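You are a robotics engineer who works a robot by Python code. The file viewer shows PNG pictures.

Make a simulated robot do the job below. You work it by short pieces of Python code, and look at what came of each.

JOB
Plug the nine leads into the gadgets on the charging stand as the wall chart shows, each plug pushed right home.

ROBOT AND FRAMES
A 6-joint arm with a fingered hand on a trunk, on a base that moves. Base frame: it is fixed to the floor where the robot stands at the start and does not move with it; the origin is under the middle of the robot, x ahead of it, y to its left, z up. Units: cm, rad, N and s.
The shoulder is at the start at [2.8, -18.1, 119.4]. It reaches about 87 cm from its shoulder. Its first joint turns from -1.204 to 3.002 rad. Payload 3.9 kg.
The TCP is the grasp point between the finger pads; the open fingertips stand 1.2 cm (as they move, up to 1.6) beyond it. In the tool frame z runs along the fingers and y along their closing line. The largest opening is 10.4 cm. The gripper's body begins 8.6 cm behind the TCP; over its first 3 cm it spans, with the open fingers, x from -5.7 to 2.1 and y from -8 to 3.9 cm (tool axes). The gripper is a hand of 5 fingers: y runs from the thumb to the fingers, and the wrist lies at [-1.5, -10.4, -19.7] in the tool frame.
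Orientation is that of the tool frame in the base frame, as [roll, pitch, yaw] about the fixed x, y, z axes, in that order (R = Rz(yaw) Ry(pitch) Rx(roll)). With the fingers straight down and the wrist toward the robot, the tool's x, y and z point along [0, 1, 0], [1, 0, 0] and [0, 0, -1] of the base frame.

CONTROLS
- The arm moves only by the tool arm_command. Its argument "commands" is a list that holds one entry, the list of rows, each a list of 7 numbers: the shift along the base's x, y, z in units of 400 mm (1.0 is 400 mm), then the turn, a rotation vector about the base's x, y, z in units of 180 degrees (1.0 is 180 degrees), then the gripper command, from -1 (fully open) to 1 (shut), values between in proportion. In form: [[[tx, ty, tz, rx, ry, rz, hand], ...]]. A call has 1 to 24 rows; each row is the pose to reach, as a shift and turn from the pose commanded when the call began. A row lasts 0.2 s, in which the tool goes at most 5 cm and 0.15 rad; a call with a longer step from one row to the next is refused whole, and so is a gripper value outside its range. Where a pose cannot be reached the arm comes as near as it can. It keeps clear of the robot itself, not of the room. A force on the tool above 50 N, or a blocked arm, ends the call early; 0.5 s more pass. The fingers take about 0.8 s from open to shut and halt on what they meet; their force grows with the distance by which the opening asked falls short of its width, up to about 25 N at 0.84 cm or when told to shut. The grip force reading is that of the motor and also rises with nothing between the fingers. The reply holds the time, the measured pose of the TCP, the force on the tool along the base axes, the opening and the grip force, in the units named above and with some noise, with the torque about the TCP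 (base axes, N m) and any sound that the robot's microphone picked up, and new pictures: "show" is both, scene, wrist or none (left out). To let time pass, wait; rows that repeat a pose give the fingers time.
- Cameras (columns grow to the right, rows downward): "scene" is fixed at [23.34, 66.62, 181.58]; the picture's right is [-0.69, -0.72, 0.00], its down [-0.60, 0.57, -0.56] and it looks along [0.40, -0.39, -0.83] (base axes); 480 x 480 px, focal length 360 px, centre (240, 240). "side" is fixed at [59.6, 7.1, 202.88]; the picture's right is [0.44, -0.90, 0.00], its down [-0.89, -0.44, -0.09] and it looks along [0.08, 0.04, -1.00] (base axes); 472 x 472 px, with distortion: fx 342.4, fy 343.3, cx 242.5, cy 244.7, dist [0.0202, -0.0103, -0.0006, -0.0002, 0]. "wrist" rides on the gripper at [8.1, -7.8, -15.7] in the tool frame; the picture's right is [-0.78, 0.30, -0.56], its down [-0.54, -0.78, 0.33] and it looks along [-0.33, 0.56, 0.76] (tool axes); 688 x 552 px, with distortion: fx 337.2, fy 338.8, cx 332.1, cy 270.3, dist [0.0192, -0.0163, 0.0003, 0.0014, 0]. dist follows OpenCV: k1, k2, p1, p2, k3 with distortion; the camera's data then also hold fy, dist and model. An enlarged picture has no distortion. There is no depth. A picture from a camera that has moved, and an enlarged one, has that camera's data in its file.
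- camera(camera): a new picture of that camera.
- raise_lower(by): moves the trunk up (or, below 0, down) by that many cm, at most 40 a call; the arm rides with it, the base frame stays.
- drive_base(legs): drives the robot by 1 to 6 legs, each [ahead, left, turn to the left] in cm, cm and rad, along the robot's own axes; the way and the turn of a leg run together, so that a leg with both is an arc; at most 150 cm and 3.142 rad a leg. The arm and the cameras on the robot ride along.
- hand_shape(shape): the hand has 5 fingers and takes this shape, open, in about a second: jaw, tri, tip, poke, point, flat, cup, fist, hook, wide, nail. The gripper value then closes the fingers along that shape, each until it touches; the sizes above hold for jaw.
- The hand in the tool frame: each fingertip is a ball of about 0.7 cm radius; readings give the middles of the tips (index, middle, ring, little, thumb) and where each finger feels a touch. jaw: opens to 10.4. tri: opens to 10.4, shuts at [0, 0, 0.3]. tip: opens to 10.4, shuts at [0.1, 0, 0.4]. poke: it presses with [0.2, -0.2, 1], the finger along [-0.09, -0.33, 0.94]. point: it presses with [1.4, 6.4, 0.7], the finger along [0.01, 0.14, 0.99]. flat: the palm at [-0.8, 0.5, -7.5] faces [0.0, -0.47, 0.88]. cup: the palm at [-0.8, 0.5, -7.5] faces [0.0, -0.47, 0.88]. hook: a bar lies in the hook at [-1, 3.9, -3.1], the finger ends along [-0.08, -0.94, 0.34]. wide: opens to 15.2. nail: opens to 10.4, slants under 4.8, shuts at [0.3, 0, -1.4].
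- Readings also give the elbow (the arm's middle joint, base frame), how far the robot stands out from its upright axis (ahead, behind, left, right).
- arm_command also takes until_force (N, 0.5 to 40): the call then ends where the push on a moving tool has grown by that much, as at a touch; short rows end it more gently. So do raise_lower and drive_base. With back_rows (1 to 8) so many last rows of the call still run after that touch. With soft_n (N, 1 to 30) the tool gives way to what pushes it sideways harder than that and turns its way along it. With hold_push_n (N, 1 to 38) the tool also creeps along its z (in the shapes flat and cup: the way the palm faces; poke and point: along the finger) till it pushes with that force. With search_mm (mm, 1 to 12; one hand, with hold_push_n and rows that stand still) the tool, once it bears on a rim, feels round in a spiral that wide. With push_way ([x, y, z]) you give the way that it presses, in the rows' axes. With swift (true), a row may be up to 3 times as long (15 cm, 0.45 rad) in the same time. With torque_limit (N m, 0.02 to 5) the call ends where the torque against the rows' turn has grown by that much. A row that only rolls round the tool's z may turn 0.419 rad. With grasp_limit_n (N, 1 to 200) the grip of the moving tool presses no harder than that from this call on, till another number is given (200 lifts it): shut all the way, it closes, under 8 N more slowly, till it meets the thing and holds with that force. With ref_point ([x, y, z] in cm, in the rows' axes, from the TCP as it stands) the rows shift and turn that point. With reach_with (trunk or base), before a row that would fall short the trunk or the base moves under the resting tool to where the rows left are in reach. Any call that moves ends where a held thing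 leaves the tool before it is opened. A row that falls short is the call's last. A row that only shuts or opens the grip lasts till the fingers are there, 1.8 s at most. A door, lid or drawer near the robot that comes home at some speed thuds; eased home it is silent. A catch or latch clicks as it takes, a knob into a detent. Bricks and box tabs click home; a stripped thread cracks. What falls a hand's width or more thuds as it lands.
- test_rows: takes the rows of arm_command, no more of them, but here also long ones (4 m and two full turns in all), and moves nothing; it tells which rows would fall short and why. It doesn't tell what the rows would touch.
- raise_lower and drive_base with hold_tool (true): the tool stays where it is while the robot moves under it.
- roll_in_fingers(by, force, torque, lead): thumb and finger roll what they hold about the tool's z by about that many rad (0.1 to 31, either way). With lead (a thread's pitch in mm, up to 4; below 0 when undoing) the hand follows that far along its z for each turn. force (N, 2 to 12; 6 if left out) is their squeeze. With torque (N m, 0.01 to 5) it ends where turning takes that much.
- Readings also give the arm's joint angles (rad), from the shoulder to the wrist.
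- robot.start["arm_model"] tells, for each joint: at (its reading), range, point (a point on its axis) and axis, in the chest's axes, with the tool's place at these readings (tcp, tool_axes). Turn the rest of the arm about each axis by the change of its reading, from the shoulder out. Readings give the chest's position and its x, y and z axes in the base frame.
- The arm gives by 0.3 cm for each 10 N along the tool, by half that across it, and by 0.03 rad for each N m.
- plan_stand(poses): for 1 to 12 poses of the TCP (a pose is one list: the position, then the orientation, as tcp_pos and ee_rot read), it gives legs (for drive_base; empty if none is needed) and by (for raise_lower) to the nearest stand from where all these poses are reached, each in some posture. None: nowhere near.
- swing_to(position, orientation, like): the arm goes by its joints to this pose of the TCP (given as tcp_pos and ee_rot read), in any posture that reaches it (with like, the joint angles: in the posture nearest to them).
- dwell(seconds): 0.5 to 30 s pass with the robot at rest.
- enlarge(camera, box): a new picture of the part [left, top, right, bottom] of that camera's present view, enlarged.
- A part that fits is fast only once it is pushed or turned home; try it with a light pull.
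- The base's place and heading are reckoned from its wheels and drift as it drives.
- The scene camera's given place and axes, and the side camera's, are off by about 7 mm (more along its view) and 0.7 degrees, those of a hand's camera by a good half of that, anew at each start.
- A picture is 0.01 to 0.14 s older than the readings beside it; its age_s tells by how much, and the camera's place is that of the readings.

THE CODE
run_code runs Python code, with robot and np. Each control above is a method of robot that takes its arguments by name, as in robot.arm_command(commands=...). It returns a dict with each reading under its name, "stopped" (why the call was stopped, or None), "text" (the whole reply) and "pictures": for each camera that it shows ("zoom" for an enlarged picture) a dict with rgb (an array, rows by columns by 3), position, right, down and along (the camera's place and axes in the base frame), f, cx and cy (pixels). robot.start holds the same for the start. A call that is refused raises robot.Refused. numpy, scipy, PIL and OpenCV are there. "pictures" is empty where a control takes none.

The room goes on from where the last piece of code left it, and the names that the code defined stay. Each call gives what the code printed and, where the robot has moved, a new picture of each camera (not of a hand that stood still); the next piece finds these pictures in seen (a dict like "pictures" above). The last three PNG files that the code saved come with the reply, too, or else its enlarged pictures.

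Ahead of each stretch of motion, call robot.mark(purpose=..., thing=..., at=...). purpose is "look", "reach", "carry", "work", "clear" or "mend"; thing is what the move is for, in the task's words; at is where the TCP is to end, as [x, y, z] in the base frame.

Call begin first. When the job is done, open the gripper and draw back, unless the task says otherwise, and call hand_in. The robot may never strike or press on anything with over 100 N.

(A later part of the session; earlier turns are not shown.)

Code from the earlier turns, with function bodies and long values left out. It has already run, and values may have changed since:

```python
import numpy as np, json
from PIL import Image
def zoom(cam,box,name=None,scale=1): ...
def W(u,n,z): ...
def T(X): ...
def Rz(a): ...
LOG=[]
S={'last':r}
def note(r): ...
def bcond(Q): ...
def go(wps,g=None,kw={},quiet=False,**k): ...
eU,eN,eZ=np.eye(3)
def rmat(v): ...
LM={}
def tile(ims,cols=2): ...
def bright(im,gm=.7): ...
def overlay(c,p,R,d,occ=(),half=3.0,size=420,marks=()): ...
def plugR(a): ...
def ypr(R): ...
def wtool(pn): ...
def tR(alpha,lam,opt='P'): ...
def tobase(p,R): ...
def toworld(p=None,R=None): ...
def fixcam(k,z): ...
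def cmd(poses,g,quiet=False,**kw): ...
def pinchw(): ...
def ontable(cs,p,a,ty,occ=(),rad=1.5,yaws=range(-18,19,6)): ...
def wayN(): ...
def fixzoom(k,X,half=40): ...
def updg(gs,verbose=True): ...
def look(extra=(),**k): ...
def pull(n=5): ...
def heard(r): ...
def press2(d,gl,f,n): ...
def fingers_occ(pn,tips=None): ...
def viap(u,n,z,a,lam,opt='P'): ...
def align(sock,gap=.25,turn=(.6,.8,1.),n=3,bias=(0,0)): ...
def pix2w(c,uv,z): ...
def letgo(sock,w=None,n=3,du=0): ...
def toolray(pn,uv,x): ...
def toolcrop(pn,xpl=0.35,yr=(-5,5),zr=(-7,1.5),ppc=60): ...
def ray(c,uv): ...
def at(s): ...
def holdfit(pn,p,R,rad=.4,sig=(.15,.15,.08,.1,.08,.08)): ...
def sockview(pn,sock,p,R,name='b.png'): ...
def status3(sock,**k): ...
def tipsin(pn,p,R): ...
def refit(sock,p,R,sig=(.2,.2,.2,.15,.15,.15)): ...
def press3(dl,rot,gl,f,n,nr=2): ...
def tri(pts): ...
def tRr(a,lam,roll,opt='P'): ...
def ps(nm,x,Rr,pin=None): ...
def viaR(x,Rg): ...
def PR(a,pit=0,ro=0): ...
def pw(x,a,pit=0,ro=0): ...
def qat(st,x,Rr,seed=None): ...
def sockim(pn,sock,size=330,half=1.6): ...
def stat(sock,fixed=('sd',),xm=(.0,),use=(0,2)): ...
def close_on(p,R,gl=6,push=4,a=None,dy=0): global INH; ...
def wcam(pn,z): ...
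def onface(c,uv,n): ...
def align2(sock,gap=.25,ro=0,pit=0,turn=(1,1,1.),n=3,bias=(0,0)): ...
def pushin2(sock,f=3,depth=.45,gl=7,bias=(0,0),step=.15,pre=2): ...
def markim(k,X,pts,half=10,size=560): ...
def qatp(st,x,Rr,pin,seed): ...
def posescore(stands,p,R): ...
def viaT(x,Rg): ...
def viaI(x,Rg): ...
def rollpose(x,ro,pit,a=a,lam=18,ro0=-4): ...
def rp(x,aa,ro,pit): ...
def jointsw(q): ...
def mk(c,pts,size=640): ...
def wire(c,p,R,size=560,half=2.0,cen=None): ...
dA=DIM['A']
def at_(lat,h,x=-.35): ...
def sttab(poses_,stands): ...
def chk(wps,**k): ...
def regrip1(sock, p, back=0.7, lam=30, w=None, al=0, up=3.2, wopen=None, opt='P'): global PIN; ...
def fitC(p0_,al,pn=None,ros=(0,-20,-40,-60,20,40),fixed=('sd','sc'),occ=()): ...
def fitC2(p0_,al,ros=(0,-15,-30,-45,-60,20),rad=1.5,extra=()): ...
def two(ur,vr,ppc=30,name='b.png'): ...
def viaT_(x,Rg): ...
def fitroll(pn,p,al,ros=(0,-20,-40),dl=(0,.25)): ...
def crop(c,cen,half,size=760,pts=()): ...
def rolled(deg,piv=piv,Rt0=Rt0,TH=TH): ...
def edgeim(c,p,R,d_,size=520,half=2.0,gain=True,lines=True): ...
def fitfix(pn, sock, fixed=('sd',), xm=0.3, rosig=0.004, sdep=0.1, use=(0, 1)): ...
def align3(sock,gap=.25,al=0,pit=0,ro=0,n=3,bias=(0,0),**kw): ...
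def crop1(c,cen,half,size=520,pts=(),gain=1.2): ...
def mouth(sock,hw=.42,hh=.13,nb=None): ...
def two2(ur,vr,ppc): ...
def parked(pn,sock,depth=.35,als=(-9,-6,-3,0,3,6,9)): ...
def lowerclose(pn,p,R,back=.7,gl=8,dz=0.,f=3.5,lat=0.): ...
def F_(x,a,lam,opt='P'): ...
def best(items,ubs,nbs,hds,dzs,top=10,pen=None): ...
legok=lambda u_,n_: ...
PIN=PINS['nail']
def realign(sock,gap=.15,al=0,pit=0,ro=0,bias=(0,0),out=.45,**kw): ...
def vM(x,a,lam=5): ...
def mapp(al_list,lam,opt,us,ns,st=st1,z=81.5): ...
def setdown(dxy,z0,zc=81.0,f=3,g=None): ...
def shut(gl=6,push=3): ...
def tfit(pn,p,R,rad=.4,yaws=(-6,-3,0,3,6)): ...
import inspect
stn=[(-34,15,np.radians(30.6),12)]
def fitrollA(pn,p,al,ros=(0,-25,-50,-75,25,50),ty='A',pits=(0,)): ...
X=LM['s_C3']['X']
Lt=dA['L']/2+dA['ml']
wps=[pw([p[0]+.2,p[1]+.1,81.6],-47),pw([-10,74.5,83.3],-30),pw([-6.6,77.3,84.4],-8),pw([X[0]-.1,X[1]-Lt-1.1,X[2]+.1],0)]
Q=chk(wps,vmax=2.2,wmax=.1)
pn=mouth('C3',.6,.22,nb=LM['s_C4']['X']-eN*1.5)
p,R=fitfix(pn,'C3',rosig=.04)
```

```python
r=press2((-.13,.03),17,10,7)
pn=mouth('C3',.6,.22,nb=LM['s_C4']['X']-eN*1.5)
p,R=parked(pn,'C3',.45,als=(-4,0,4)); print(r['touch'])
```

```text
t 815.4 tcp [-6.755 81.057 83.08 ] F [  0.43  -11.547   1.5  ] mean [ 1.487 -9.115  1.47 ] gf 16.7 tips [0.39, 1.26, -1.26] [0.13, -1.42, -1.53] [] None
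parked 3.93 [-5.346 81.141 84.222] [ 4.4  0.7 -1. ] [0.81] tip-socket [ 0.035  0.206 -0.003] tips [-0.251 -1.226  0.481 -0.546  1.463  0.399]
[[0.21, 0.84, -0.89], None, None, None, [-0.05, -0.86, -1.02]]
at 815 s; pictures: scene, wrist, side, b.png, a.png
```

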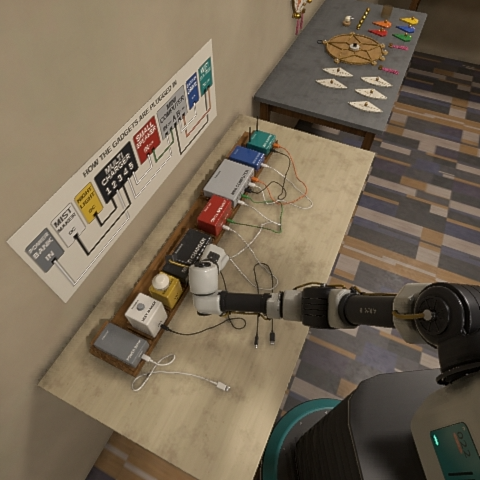

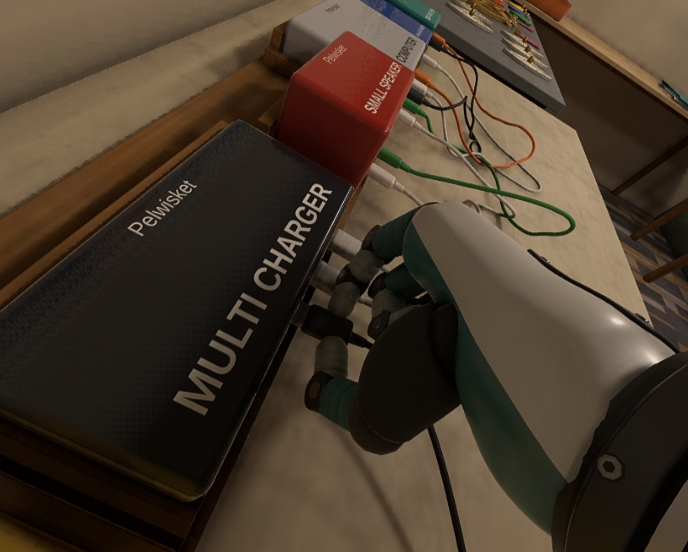

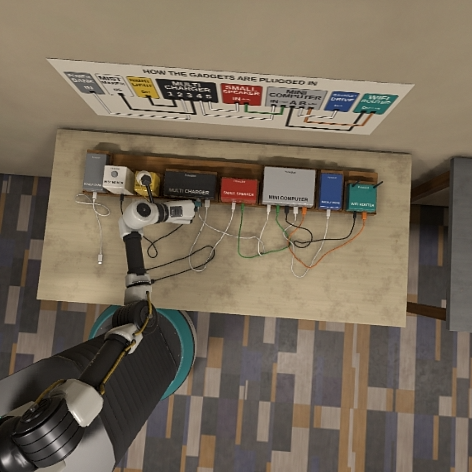

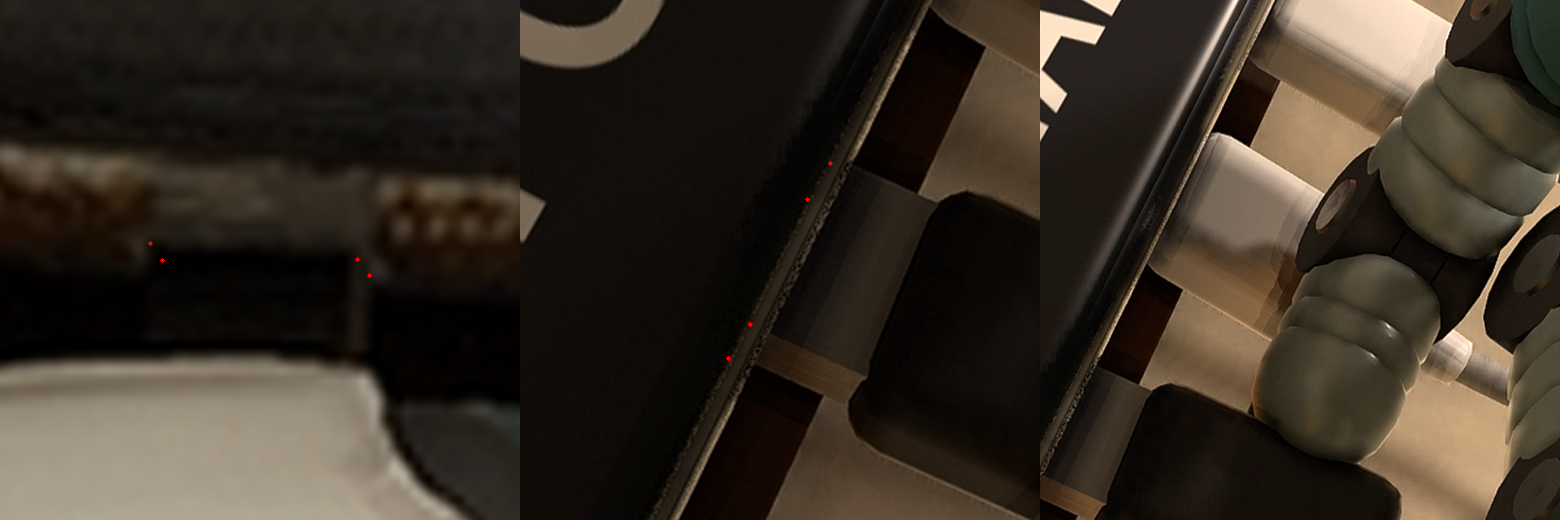

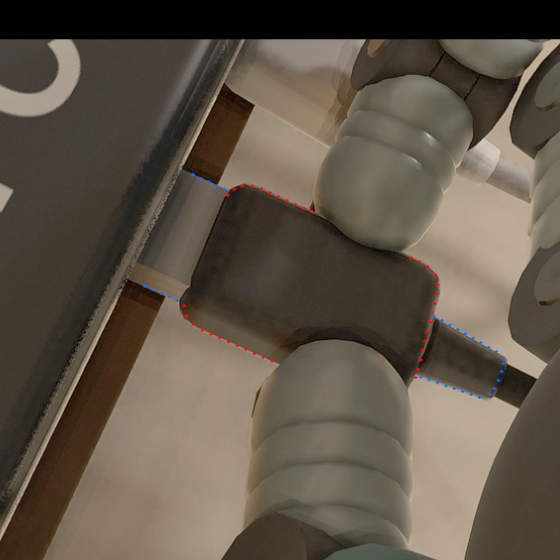

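```python
r=press2((-.27,0),17,8,7)
pn=mouth('C3',.6,.22,nb=LM['s_C4']['X']-eN*1.5)
p,R=parked(pn,'C3',.35,als=(-4,0,4)); print(r['touch'])
```

```text
t 817.0 tcp [-6.981 81.166 83.   ] F [ 3.723 -7.787  1.8  ] mean [ 4.217 -7.347  1.11 ] gf 17.2 tips [0.39, 1.26, -1.26] [0.38, -1.45, -1.52] [] None
parked 4.04 [-5.494 81.185 84.294] [ 0.5 -1.4 -0.6] [0.81] tip-socket [ 0.037  0.255 -0.012] tips [-0.216 -1.233  0.402 -0.441  1.479  0.344]
[[0.57, 0.85, -1.04], None, None, None, [0.08, -0.91, -1.14]]
at 817 s; pictures: scene, wrist, side, b.png, a.png
```

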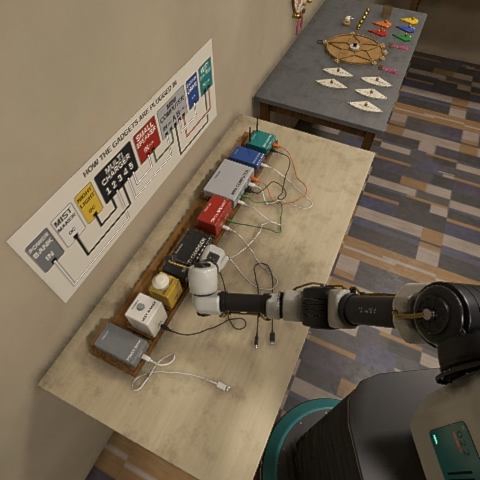

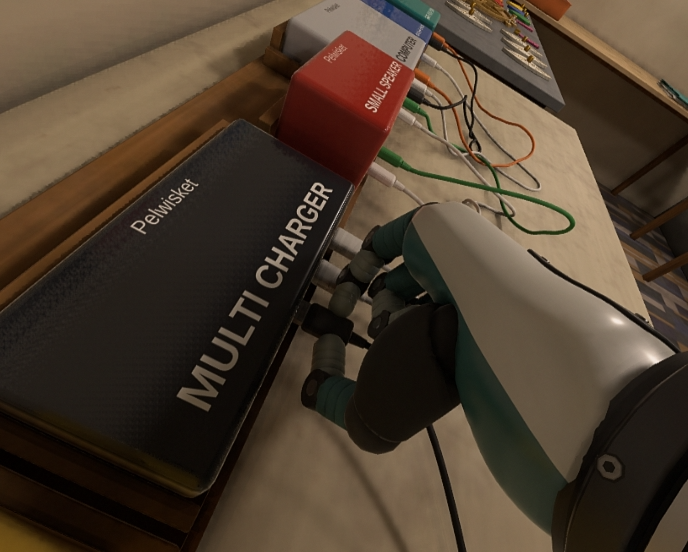

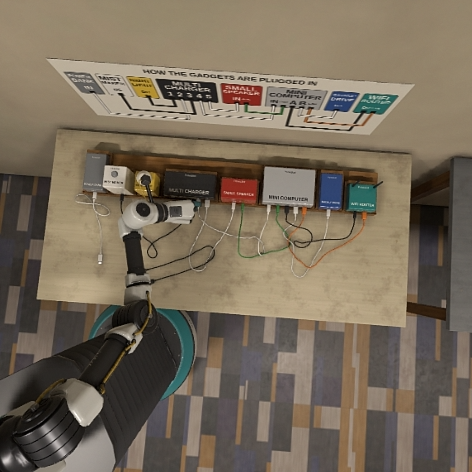

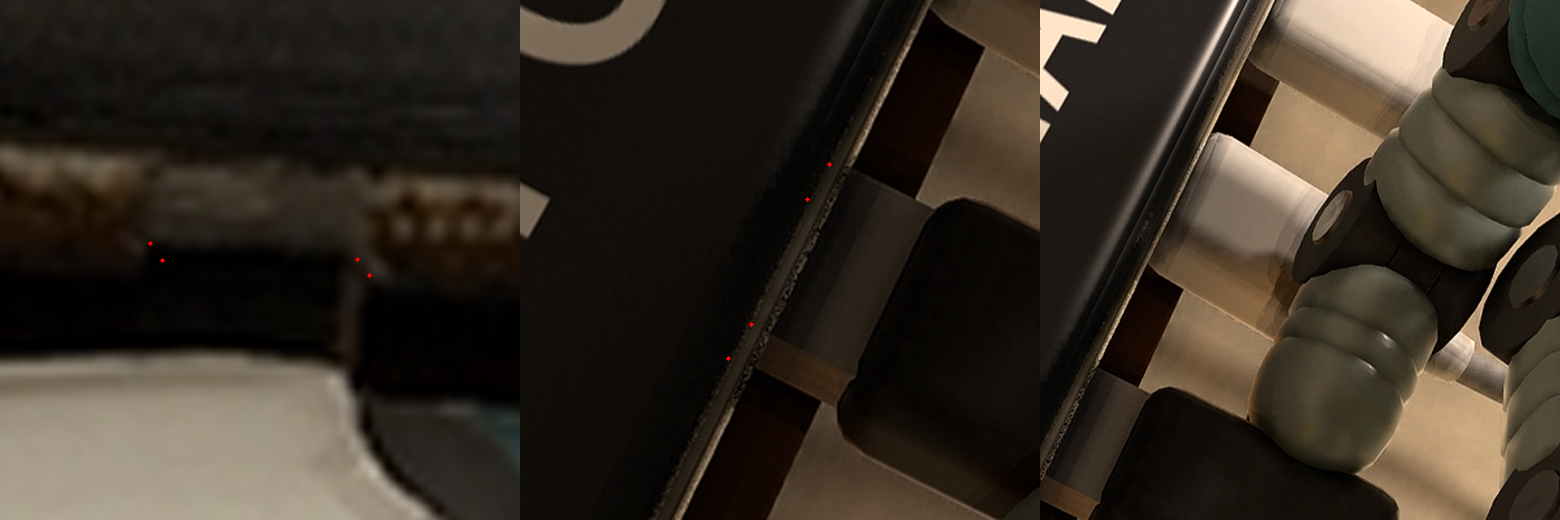

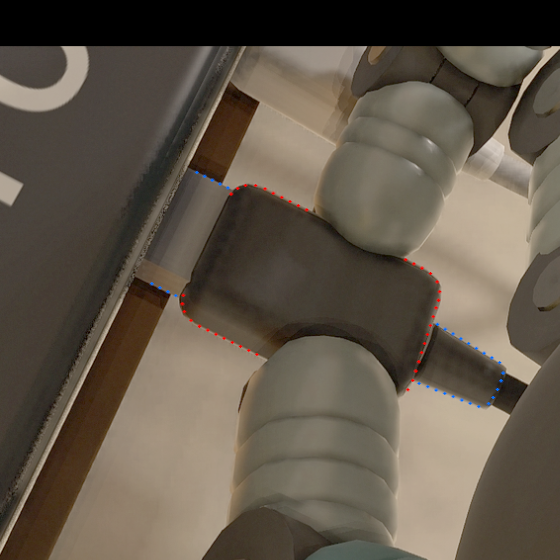

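```python
def press3(d,yaw,gl,f,n,k=3):
    pw_,Rw=toworld(); x0=pinchw(); poses=[]
    for i in range(1,n+1):
        s=min(1,i/k); Rk=Rz(np.radians(yaw)*s)@Rw; poses.append(tobase(x0+np.array([d[0],0,d[1]])*s-Rk@PIN,Rk))
    r=cmd(poses,1.0,quiet=True,grasp_limit_n=gl,hold_push_n=f,push_way=wayN())
    print('t',r['clock'],'tcp',T(r['tcp_pos']),'F',T(r['ft_force']),'mean',T(r['mean force']) if 'mean force' in r else None,'gf',r['finger_force'],'tips',r['fingertips'][0],r['fingertips'][4],heard(r),r['stopped']); return r
r=press3((.03,0),-5,19,11,8)
pn=mouth('C3',.6,.22,nb=LM['s_C4']['X']-eN*1.5)
p,R=parked(pn,'C3',.45,als=(-4,0,4)); print(r['touch'])
```

```text
t 818.8 tcp [-7.028 81.099 83.14 ] F [ -0.04  -10.827   0.4  ] mean [  0.519 -10.358   1.39 ] gf 19.3 tips [0.39, 1.26, -1.26] [0.27, -1.48, -1.43] [] None
parked 4.01 [-5.557 81.218 84.224] [-1.3  0.5 -0.8] [0.84] tip-socket [ 0.043  0.289 -0.008] tips [-0.197 -1.205  0.449 -0.367  1.532  0.274]
[[0.36, 0.76, -1.09], None, None, None, [-0.08, -0.87, -0.98]]
at 819 s; pictures: scene, wrist, side, b.png, a.png
```

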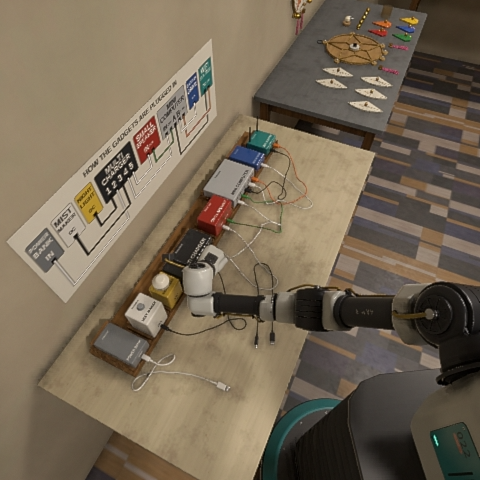

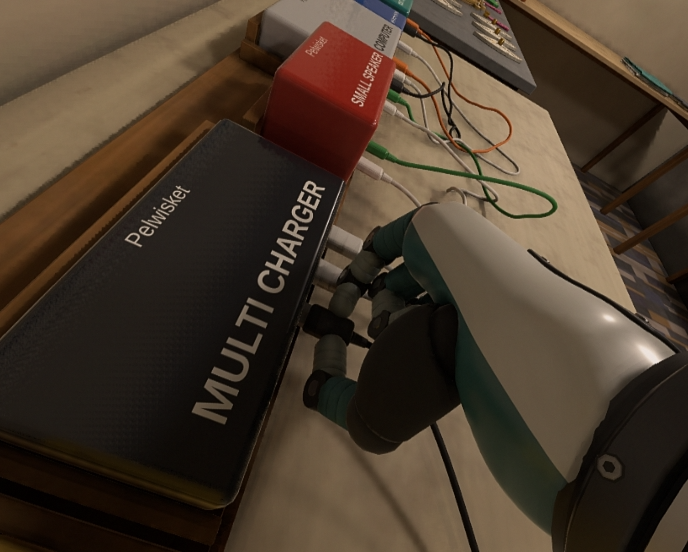

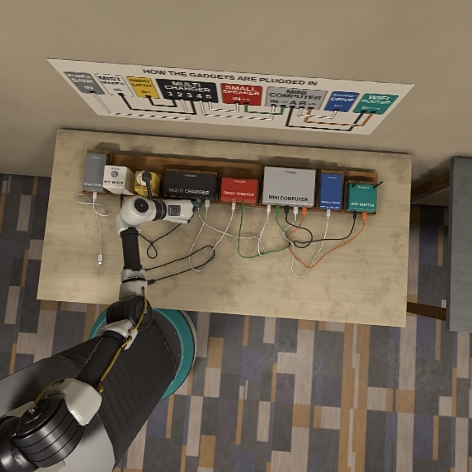

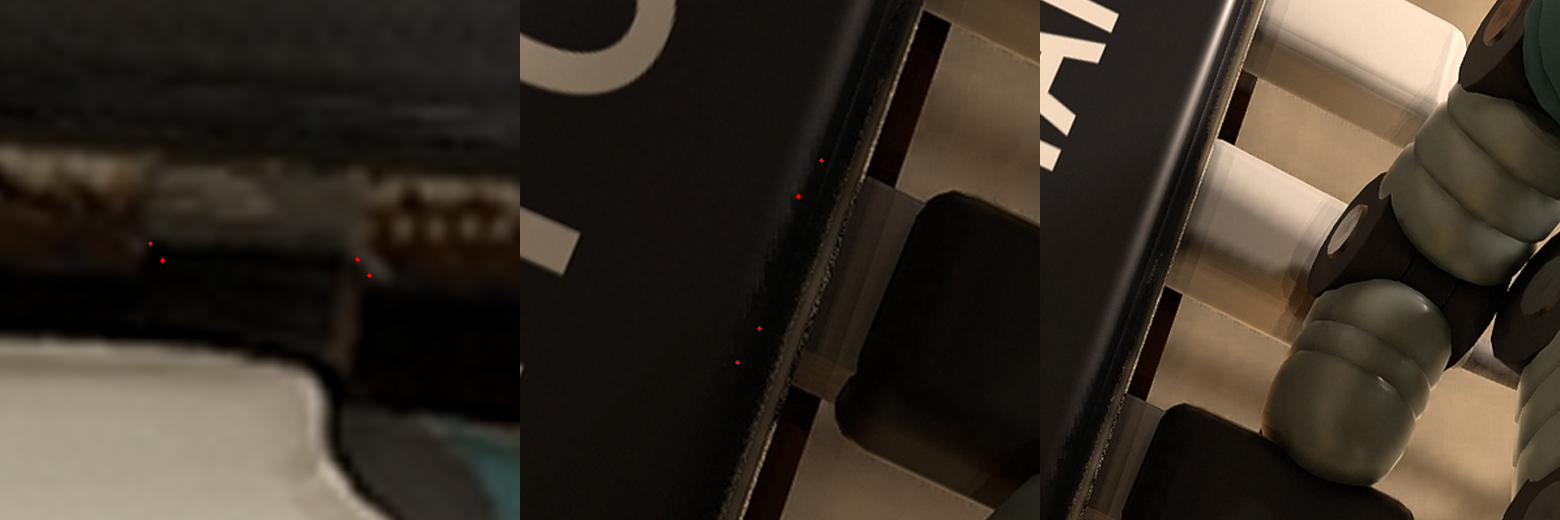

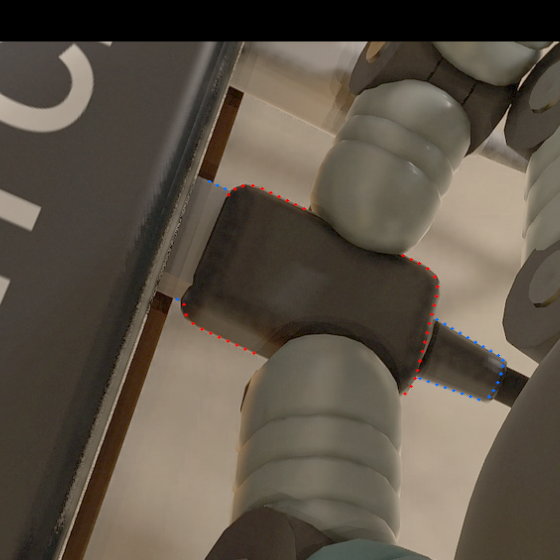

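```python
r=press2((.03,-.03),23,16,9)
pn=mouth('C3',.6,.22,nb=LM['s_C4']['X']-eN*1.5)
p,R=parked(pn,'C3',.75 if heard(r) else .45,als=(-4,0,4)); print(r['touch'])
```

```text
t 820.8 tcp [-7.111 81.464 83.06 ] F [ -0.186 -15.6     1.   ] mean [ -0.558 -14.822   1.4  ] gf 22.9 tips [0.32, 1.28, -1.29] [0.27, -1.48, -1.43] [] None
parked 3.95 [-5.578 81.309 84.23 ] [-2.2  0.2 -0. ] [0.74] tip-socket [ 0.056  0.379 -0.014] tips [-0.14  -1.235  0.448 -0.272  1.516  0.222]
[[0.2, 0.79, -1.11], None, None, None, [-0.01, -0.88, -0.92]]
at 821 s; pictures: scene, wrist, side, b.png, a.png
```

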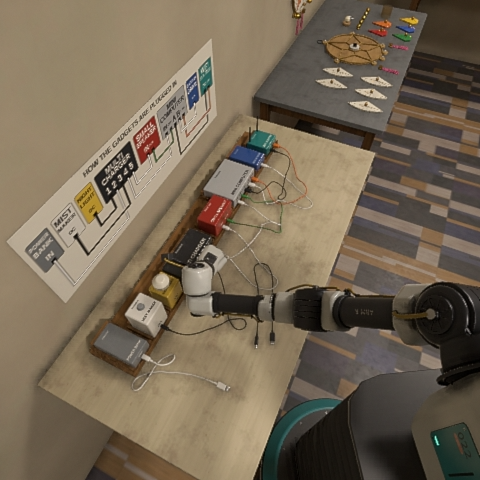

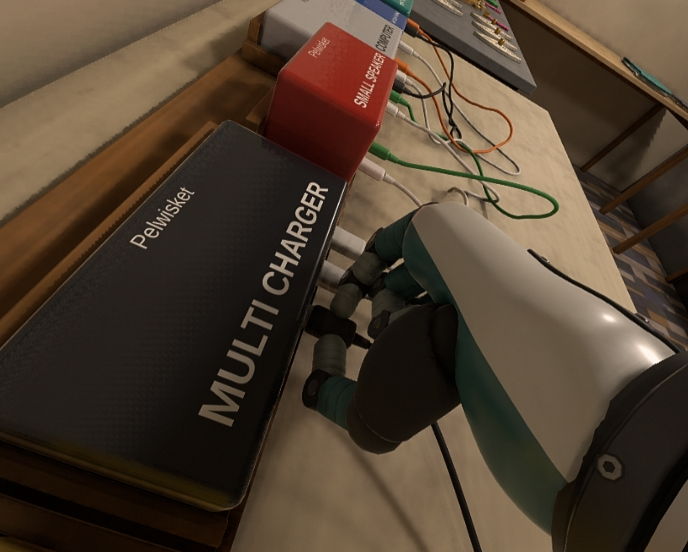

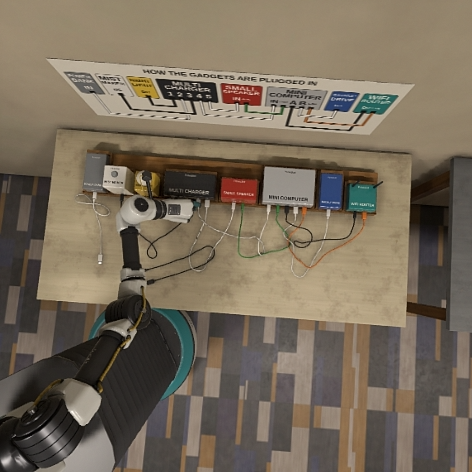

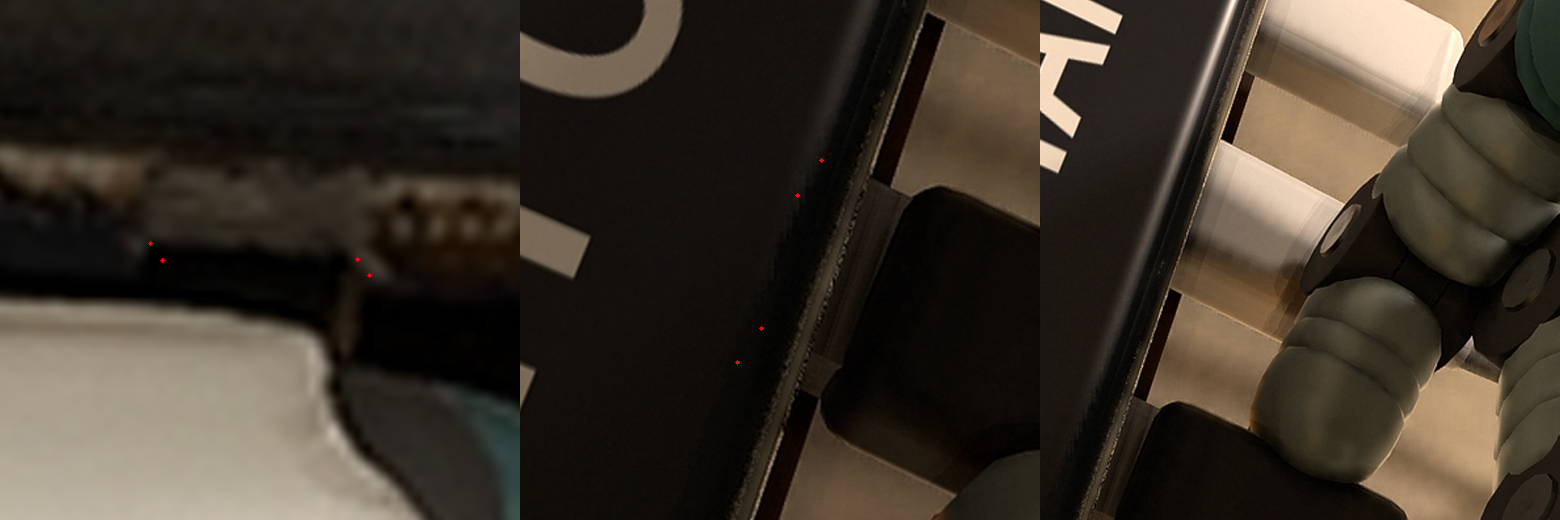

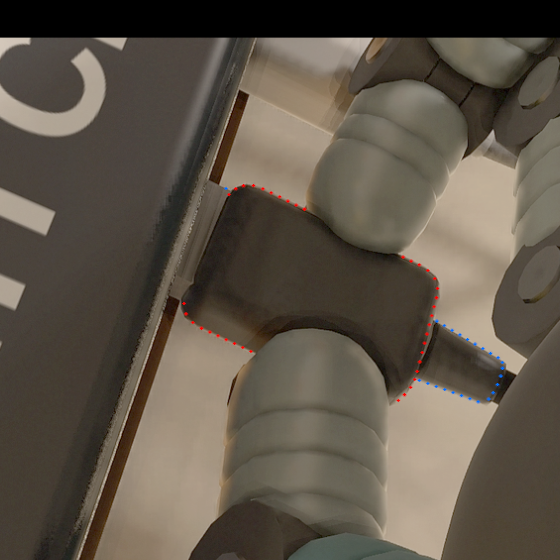

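```python
print(T(S['last']['moment']),T(S['last']['ft_force']),toworld()[0])
updg(['CH'])
pt,Rt=wtool(pn); print(ypr(Rt@tR(0,0).T@plugR(0)))
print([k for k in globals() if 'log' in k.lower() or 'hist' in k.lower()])
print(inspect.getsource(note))
z=fixzoom('sc',[-5.6,82,84.3],20); z2=fixzoom('sd',[-5.6,82,84.3],20)
Image.fromarray(tile([bright(z['rgb']),bright(z2['rgb'])],2)).save('b.png')
```

```text
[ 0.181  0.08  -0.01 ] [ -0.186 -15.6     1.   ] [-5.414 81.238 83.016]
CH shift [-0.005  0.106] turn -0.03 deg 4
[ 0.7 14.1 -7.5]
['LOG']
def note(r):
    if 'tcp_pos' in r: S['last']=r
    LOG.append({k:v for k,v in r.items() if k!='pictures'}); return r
at 821 s; pictures: b.png
```

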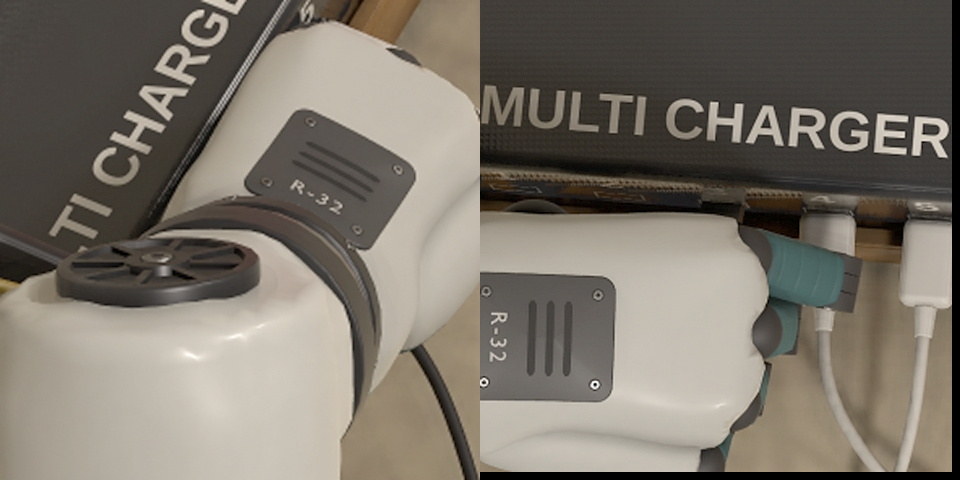

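```python
for i,r_ in enumerate(LOG):
    if 'ft_force' in r_ and (heard(r_) and 'snap' in str(heard(r_))):
        for j in (i-1,i):
            a=LOG[j]
            if 'ft_force' in a: print(j,a['clock'],np.round(T(a['tcp_pos']),2),np.round(T(a['ft_force']),1),np.round(T(a['moment']),2),a['finger_force'],a['shape'],heard(a))
for a in LOG[-6:]: print(a['clock'],np.round(T(a['ft_force']),1),np.round(T(a['moment']),2),a['finger_force'])
```

```text
22 37.9 [42.88 81.82 82.89] [ -0.6 -10.2   0.5] [0.14 0.02 0.05] 14.1 nail []
23 39.7 [42.7  82.16 83.02] [ -0.5 -14.7   0.7] [ 0.18 -0.01  0.01] 13.8 nail ['heard: snap']
42 72.9 [30.95 80.98 84.52] [ 2.6 -6.7  0. ] [-0.03 -0.01 -0.05] 10.0 tip []
43 75.2 [31.   81.65 84.37] [  0.4 -13.1   1.2] [-0.07 -0.04 -0.05] 15.1 tip ['heard: snap']
54 97.6 [54.58 82.01 84.47] [ -1.1 -14.9   2.8] [-0.03 -0.01  0.  ] 13.9 tip []
55 99.8 [54.41 82.63 84.67] [ -1.3 -14.7   0.1] [-0.06  0.02 -0.12] 19.8 tip ['heard: snap']
69 138.1 [12.68 80.94 82.41] [ -2.5 -10.2   0.4] [ 0.16 -0.02  0.02] 15.9 nail []
70 140.2 [12.71 81.62 82.59] [ -1.2 -17.9  -0.2] [ 0.25 -0.04  0.01] 21.5 nail ['heard: snap']
79 157.0 [25.26 80.85 83.04] [ 2.2 -2.5  0.4] [ 0.05  0.02 -0.01] 13.8 nail []
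80 159.7 [25.24 81.79 82.78] [ 0.4 -9.6  0.7] [0.12 0.01 0.  ] 19.9 nail ['heard: snap']
92 182.7 [34.38 81.15 84.79] [ -0.3 -16.6   0.8] [-0.04 -0.   -0.06] 21.2 tip []
93 184.4 [34.14 81.43 84.68] [  0.2 -16.7   0.7] [-0.05  0.02 -0.02] 21.9 tip ['heard: snap']
128 250.8 [27.7  81.26 84.01] [  3.2 -11.8   0.7] [-0.05 -0.   -0.09] 17.1 tip []
129 252.4 [27.98 81.31 84.31] [ -0.5 -16.    0.5] [-0.02 -0.02 -0.04] 19.7 tip ['heard: snap']
164 353.4 [52.01 81.51 82.74] [  0.7 -10.8   2.4] [ 0.1  -0.01  0.03] 16.1 nail []
165 355.5 [51.99 81.98 82.78] [ -1.4 -15.2   2.5] [ 0.16 -0.11  0.04] 20.3 nail ['heard: snap']
179 379.4 [ 0.2  80.52 82.6 ] [ 0.5  0.  -0.1] [0.02 0.01 0.02] 8.9 nail []
180 381.8 [ 0.52 81.27 82.76] [  0.5 -11.9   0.5] [ 0.14  0.04 -0.05] 20.1 nail ['heard: snap']
200 412.6 [ 9.59 80.05 84.28] [-0.8  0.5  1. ] [ 0.02 -0.01  0.01] 9.9 tip []
201 415.0 [ 9.65 80.91 84.51] [  0.8 -13.6   1.4] [-0.05 -0.02 -0.05] 19.9 tip ['heard: snap']
264 531.4 [-2.88 79.84 84.32] [ 0.9 -0.8  0.2] [ 0.02 -0.02  0.02] 7.9 tip []
265 533.7 [-2.89 80.65 84.47] [  0.4 -13.3   1.2] [-0.01  0.06 -0.04] 19.5 tip ['heard: snap']
344 691.3 [22.04 80.23 84.45] [ 1.  -1.6 -0.9] [ 0.04  0.01 -0.03] 8.1 tip []
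345 693.6 [22.09 80.98 84.36] [ -0.1 -13.3   2.3] [-0.04 -0.   -0.03] 20.2 tip ['heard: snap']
363 731.2 [-40.17  80.76  82.93] [ 0.5 -9.   1.2] [0.1  0.03 0.  ] 15.9 nail []
364 733.4 [-40.17  81.52  82.87] [  0.1 -11.8  -1. ] [ 0.1  -0.01 -0.03] 21.8 nail ['heard: snap']
382 772.6 [-30.53  80.92  82.9 ] [  0.8 -10.    0.6] [ 0.09  0.02 -0.02] 17.7 nail []
383 774.9 [-30.58  81.47  82.88] [  1.  -14.7   0.3] [ 0.17 -0.01  0.06] 22.0 nail ['heard: snap']
811.5 [ 0.4 -1.4  0.1] [ 0.   -0.04 -0.03] 2.6
813.7 [-0.2 -4.   1.2] [ 0.05 -0.02 -0.02] 9.3
815.4 [  0.4 -11.5   1.5] [ 0.13  0.01 -0.05] 16.7
817.0 [ 3.7 -7.8  1.8] [ 0.07  0.08 -0.08] 17.2
818.8 [ -0.  -10.8   0.4] [0.1  0.09 0.02] 19.3
820.8 [ -0.2 -15.6   1. ] [ 0.18  0.08 -0.01] 22.9
at 821 s; pictures: none, as the robot has not moved
```

```python
def press4(d,yaw,roll,gl,f,n,k=3,c=None):
    pw_,Rw=toworld(); x0=pinchw()-[0,0,.35] if c is None else np.array(c); poses=[]
    for i in range(1,n+1):
        s=min(1,i/k); D=Rz(np.radians(yaw)*s)@rmat(np.radians(roll)*s*eN); poses.append(tobase(x0+np.array([d[0],0,d[1]])*s+D@(pw_-x0),D@Rw))
    r=cmd(poses,1.0,quiet=True,grasp_limit_n=gl,hold_push_n=f,push_way=wayN())
    print('t',r['clock'],'tcp',T(r['tcp_pos']),'F',T(r['ft_force']),'M',T(r['moment']),'mean',T(r['mean force']) if 'mean force' in r else None,'gf',r['finger_force'],'tips',r['fingertips'][0],r['fingertips'][4],heard(r),r['stopped']); return r
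r=press4((.07,0),0,3,23,17,8,c=p-R[:,0]*.2)
pn=mouth('C3',.6,.22,nb=LM['s_C4']['X']-eN*1.5)
p,R=parked(pn,'C3',.75 if heard(r) else .5,als=(-4,0,4)); print(r['touch'])
```

```text
t 822.6 tcp [-7.12 81.8  83.13] F [ -0.034 -13.835   2.7  ] M [ 0.127 -0.06  -0.01 ] mean [ -0.846 -12.423   2.41 ] gf 23.9 tips [0.31, 1.14, -1.3] [0.27, -1.48, -1.43] ['heard: snap'] None
parked 3.68 [-5.532 81.742 84.209] [-0.8  0.8  0.2] [0.75] tip-socket [ 0.054  0.807 -0.01 ] tips [-0.146 -1.107  0.465 -0.207  1.515  0.38 ]
[[0.16, 0.81, -1.02], None, None, None, [0.1, -0.84, -0.98]]
at 823 s; pictures: scene, wrist, side, b.png, a.png
```

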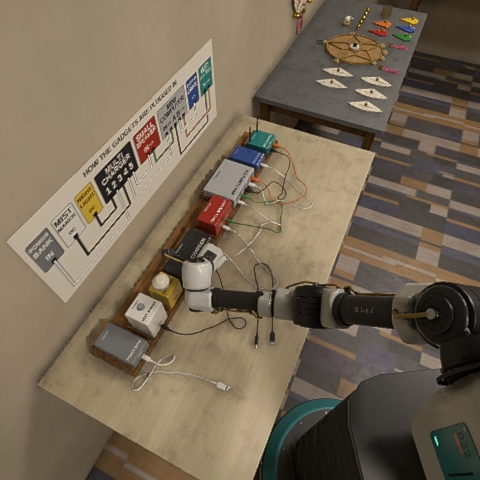

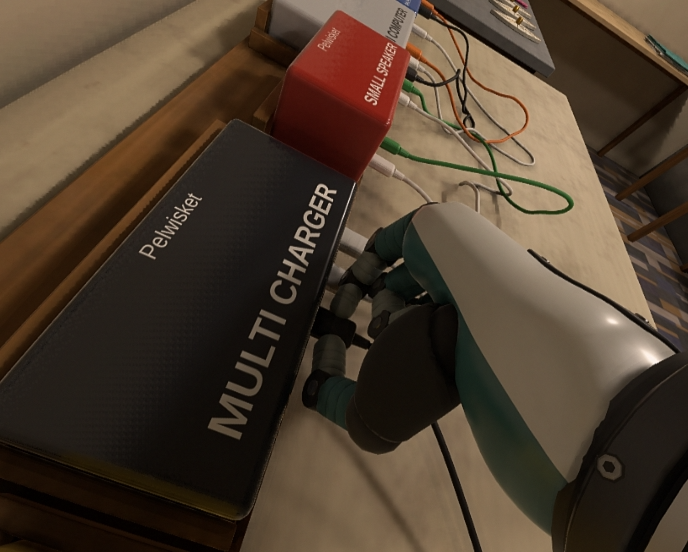

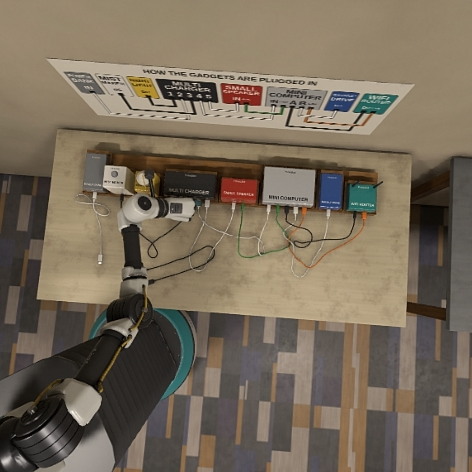

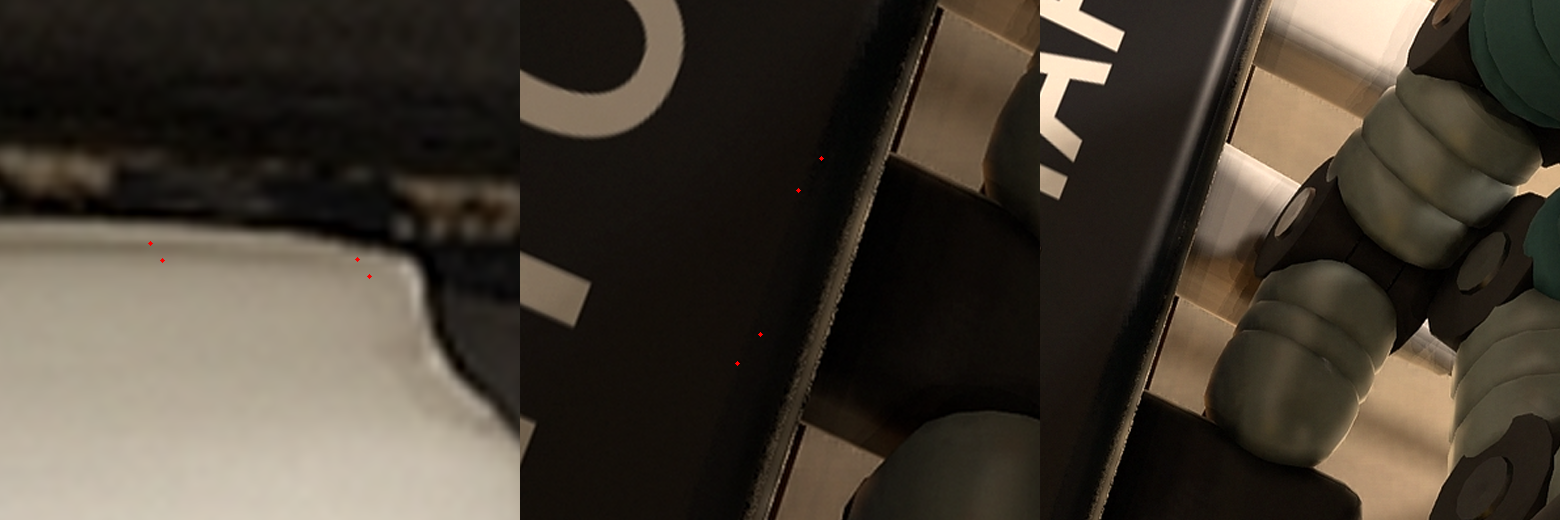

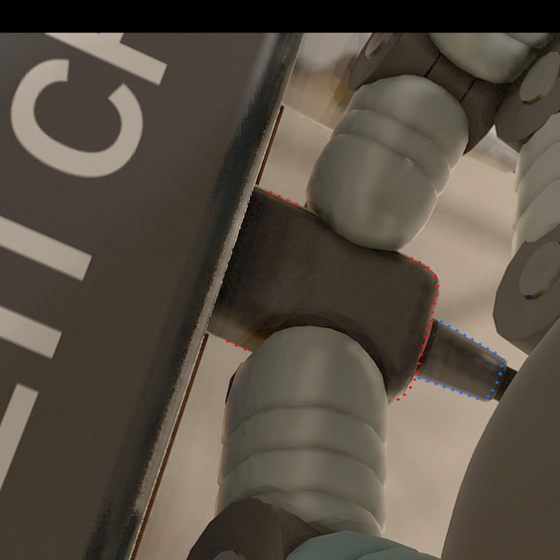

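```python
robot.mark(purpose='work',thing='light pull on the plug in charger socket 3',at=list(S['last']['tcp_pos']))
r=pull()
pn=look(); p,R=parked(pn,'C3',.85,als=(0,))
two((-52,2),(88,48),17,'b.png')
```

```text
t 824.0 tcp [-7.077 81.332 83.09 ] F [1.111 2.572 1.   ] w 0.93 gf 9.0 q [ 0.382  0.464  0.97  -0.325 -1.45   2.053] stop None
    ['mean force: [-0.86, -0.94, 0.61]', 'touch: [[0.25, 0.84, -1.1], -, -, -, [0.4, -0.85, -1.17]]', "joints allow a turn about the tool's z of: [0.698, -3.142]"]
w283 n 9 jit [-0.065  0.091 -0.067  0.002  0.001 -0.003] tool [-5.437 81.425 83.001]
parked 3.74 [-5.569 81.7   84.11 ] [-1.2  3.6  1.1] [0.72] tip-socket [ 0.032  0.761 -0.002] tips [-0.348 -1.147  0.533 -0.205  1.594  0.406]
at 824 s; pictures: scene, wrist, side, a.png, b.png
```

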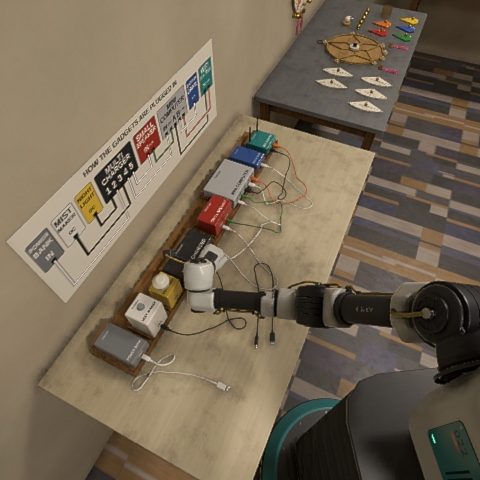

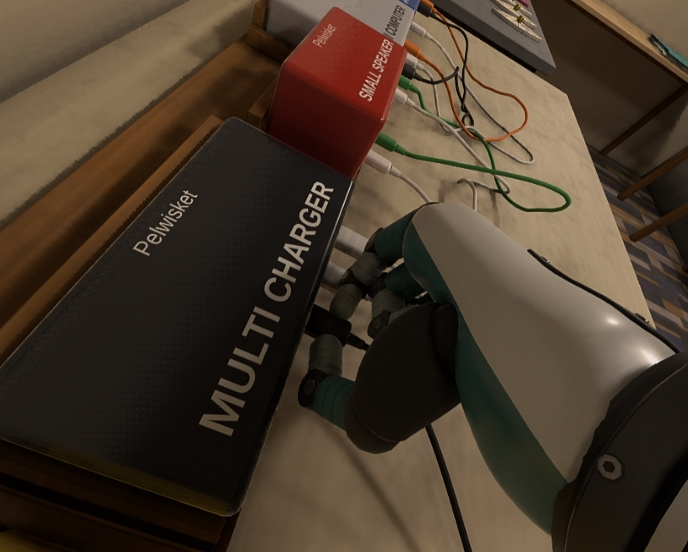

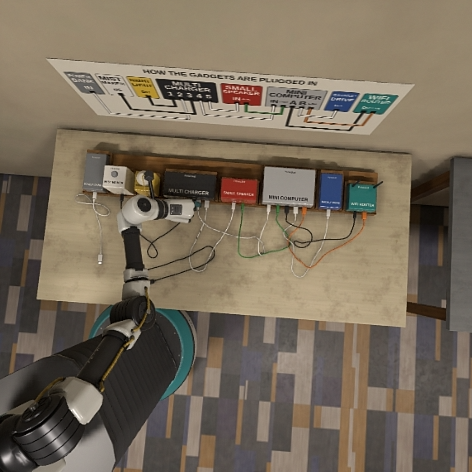

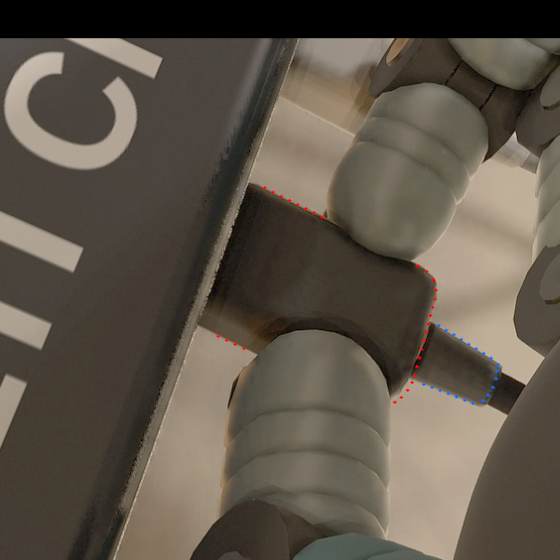

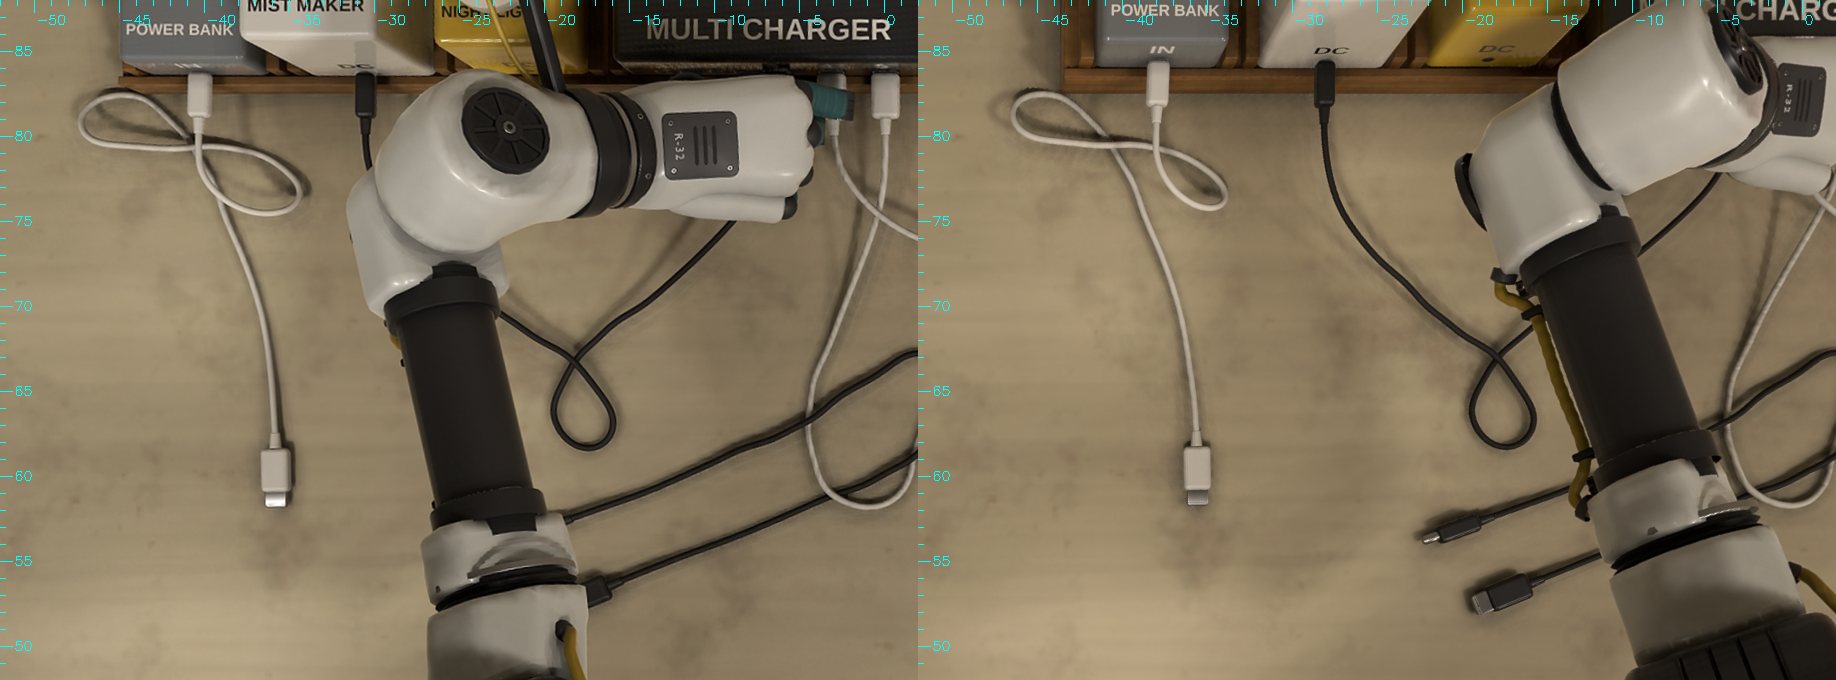

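```python
cs=[fixzoom('sd',[-35.8,60.3,81],25),fixzoom('sc',[-35.8,60.3,81],25)]
pA,RA,_,inf=ontable(cs,(-35.8,60.3),182,'A'); print(pA,ypr(RA),inf['inl'])
Image.fromarray(tile([bright(overlay(c,pA,RA,dA,size=400,half=3)) for c in cs],2)).save('a.png')
aA=ypr(RA)[0]%360
print([round(float(F_(pA-RA[:,0]*.6+[0,0,.4],aA,lam)(stn)[0]),2) for lam in (10,14,18,22)])
print('P z92'); mapp([200,180,135,90,45,10],17,'P',range(-38,-7,3),range(78,48,-3),st=stn,z=92)
print('P z82'); mapp([200,180,135,90,45,10],17,'P',range(-38,-7,3),range(78,48,-3),st=stn,z=82)
m_=fixcam('sc',zoom('scene',[120,340,200,400])); m2=fixzoom('sd',[-41,79,82],22)
Image.fromarray(tile([bright(m_['rgb']),bright(m2['rgb'])],2)).save('b.png')
```

```text
[-35.656  60.411  80.726] [-178.6   -0.     2.8] [0.65, 0.39]
[0.5, 0.46, 0.42, 0.38]
P z92
78 ...........  33333321...  99988766554  99999986532  46899999876  46666666667
75 221110000..  55544444431  99998765544  9999986530.  13579998764  23455555556
72 1100000000.  55555565544  99987654322  69998753...  ..258987642  .0134444445
69 00000111111  55566766554  99876542...  36987640...  ...1598753.  ...03443345
66 00011223333  55677765544  9877540....  .377652....  ....157642.  .....233334
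63 00112345554  56787654433  877641.....  ..46540....  .....36540.  ......23334
60 00124565443  568765432..  76653......  ..1443.....  .....0543..  .......3334
57 0123565432.  56765421...  55441......  ...333.....  ......333..  .......0333
54 012565431..  576543.....  33330......  ...012.....  .......220.  ........333
51 .136543....  465531.....  .211.......  ....01.....  .......111.  .........32
P z82
78 ...........  ...........  77776655432  99999987665  45799999999  35678999999
75 ...........  ...........  88887766554  79999988765  13468999999  33567999999
72 ...........  445444332..  99988776655  47999998654  .0136899999  01235689999
69 3444433321.  66666655443  99998776665  24799998653  ...13589999  ...02468999
66 44444444443  88887766554  99998776555  .1479997642  ....0379998  .....136899
63 43344445555  88888877665  99998765433  ..269997531  .....159998  ......03699
60 33444556665  88998877665  69988754322  ..049986420  ......38987  .......1599
57 33445677665  88998876655  3898775311.  ...2797531.  ......16987  ........379
54 33456777665  89998776554  168877531..  ....487531.  .......4986  ........159
51 33457876655  69988765443  .47777531..  ....276421.  .......1765  .........38
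at 824 s; pictures: a.png, b.png
```

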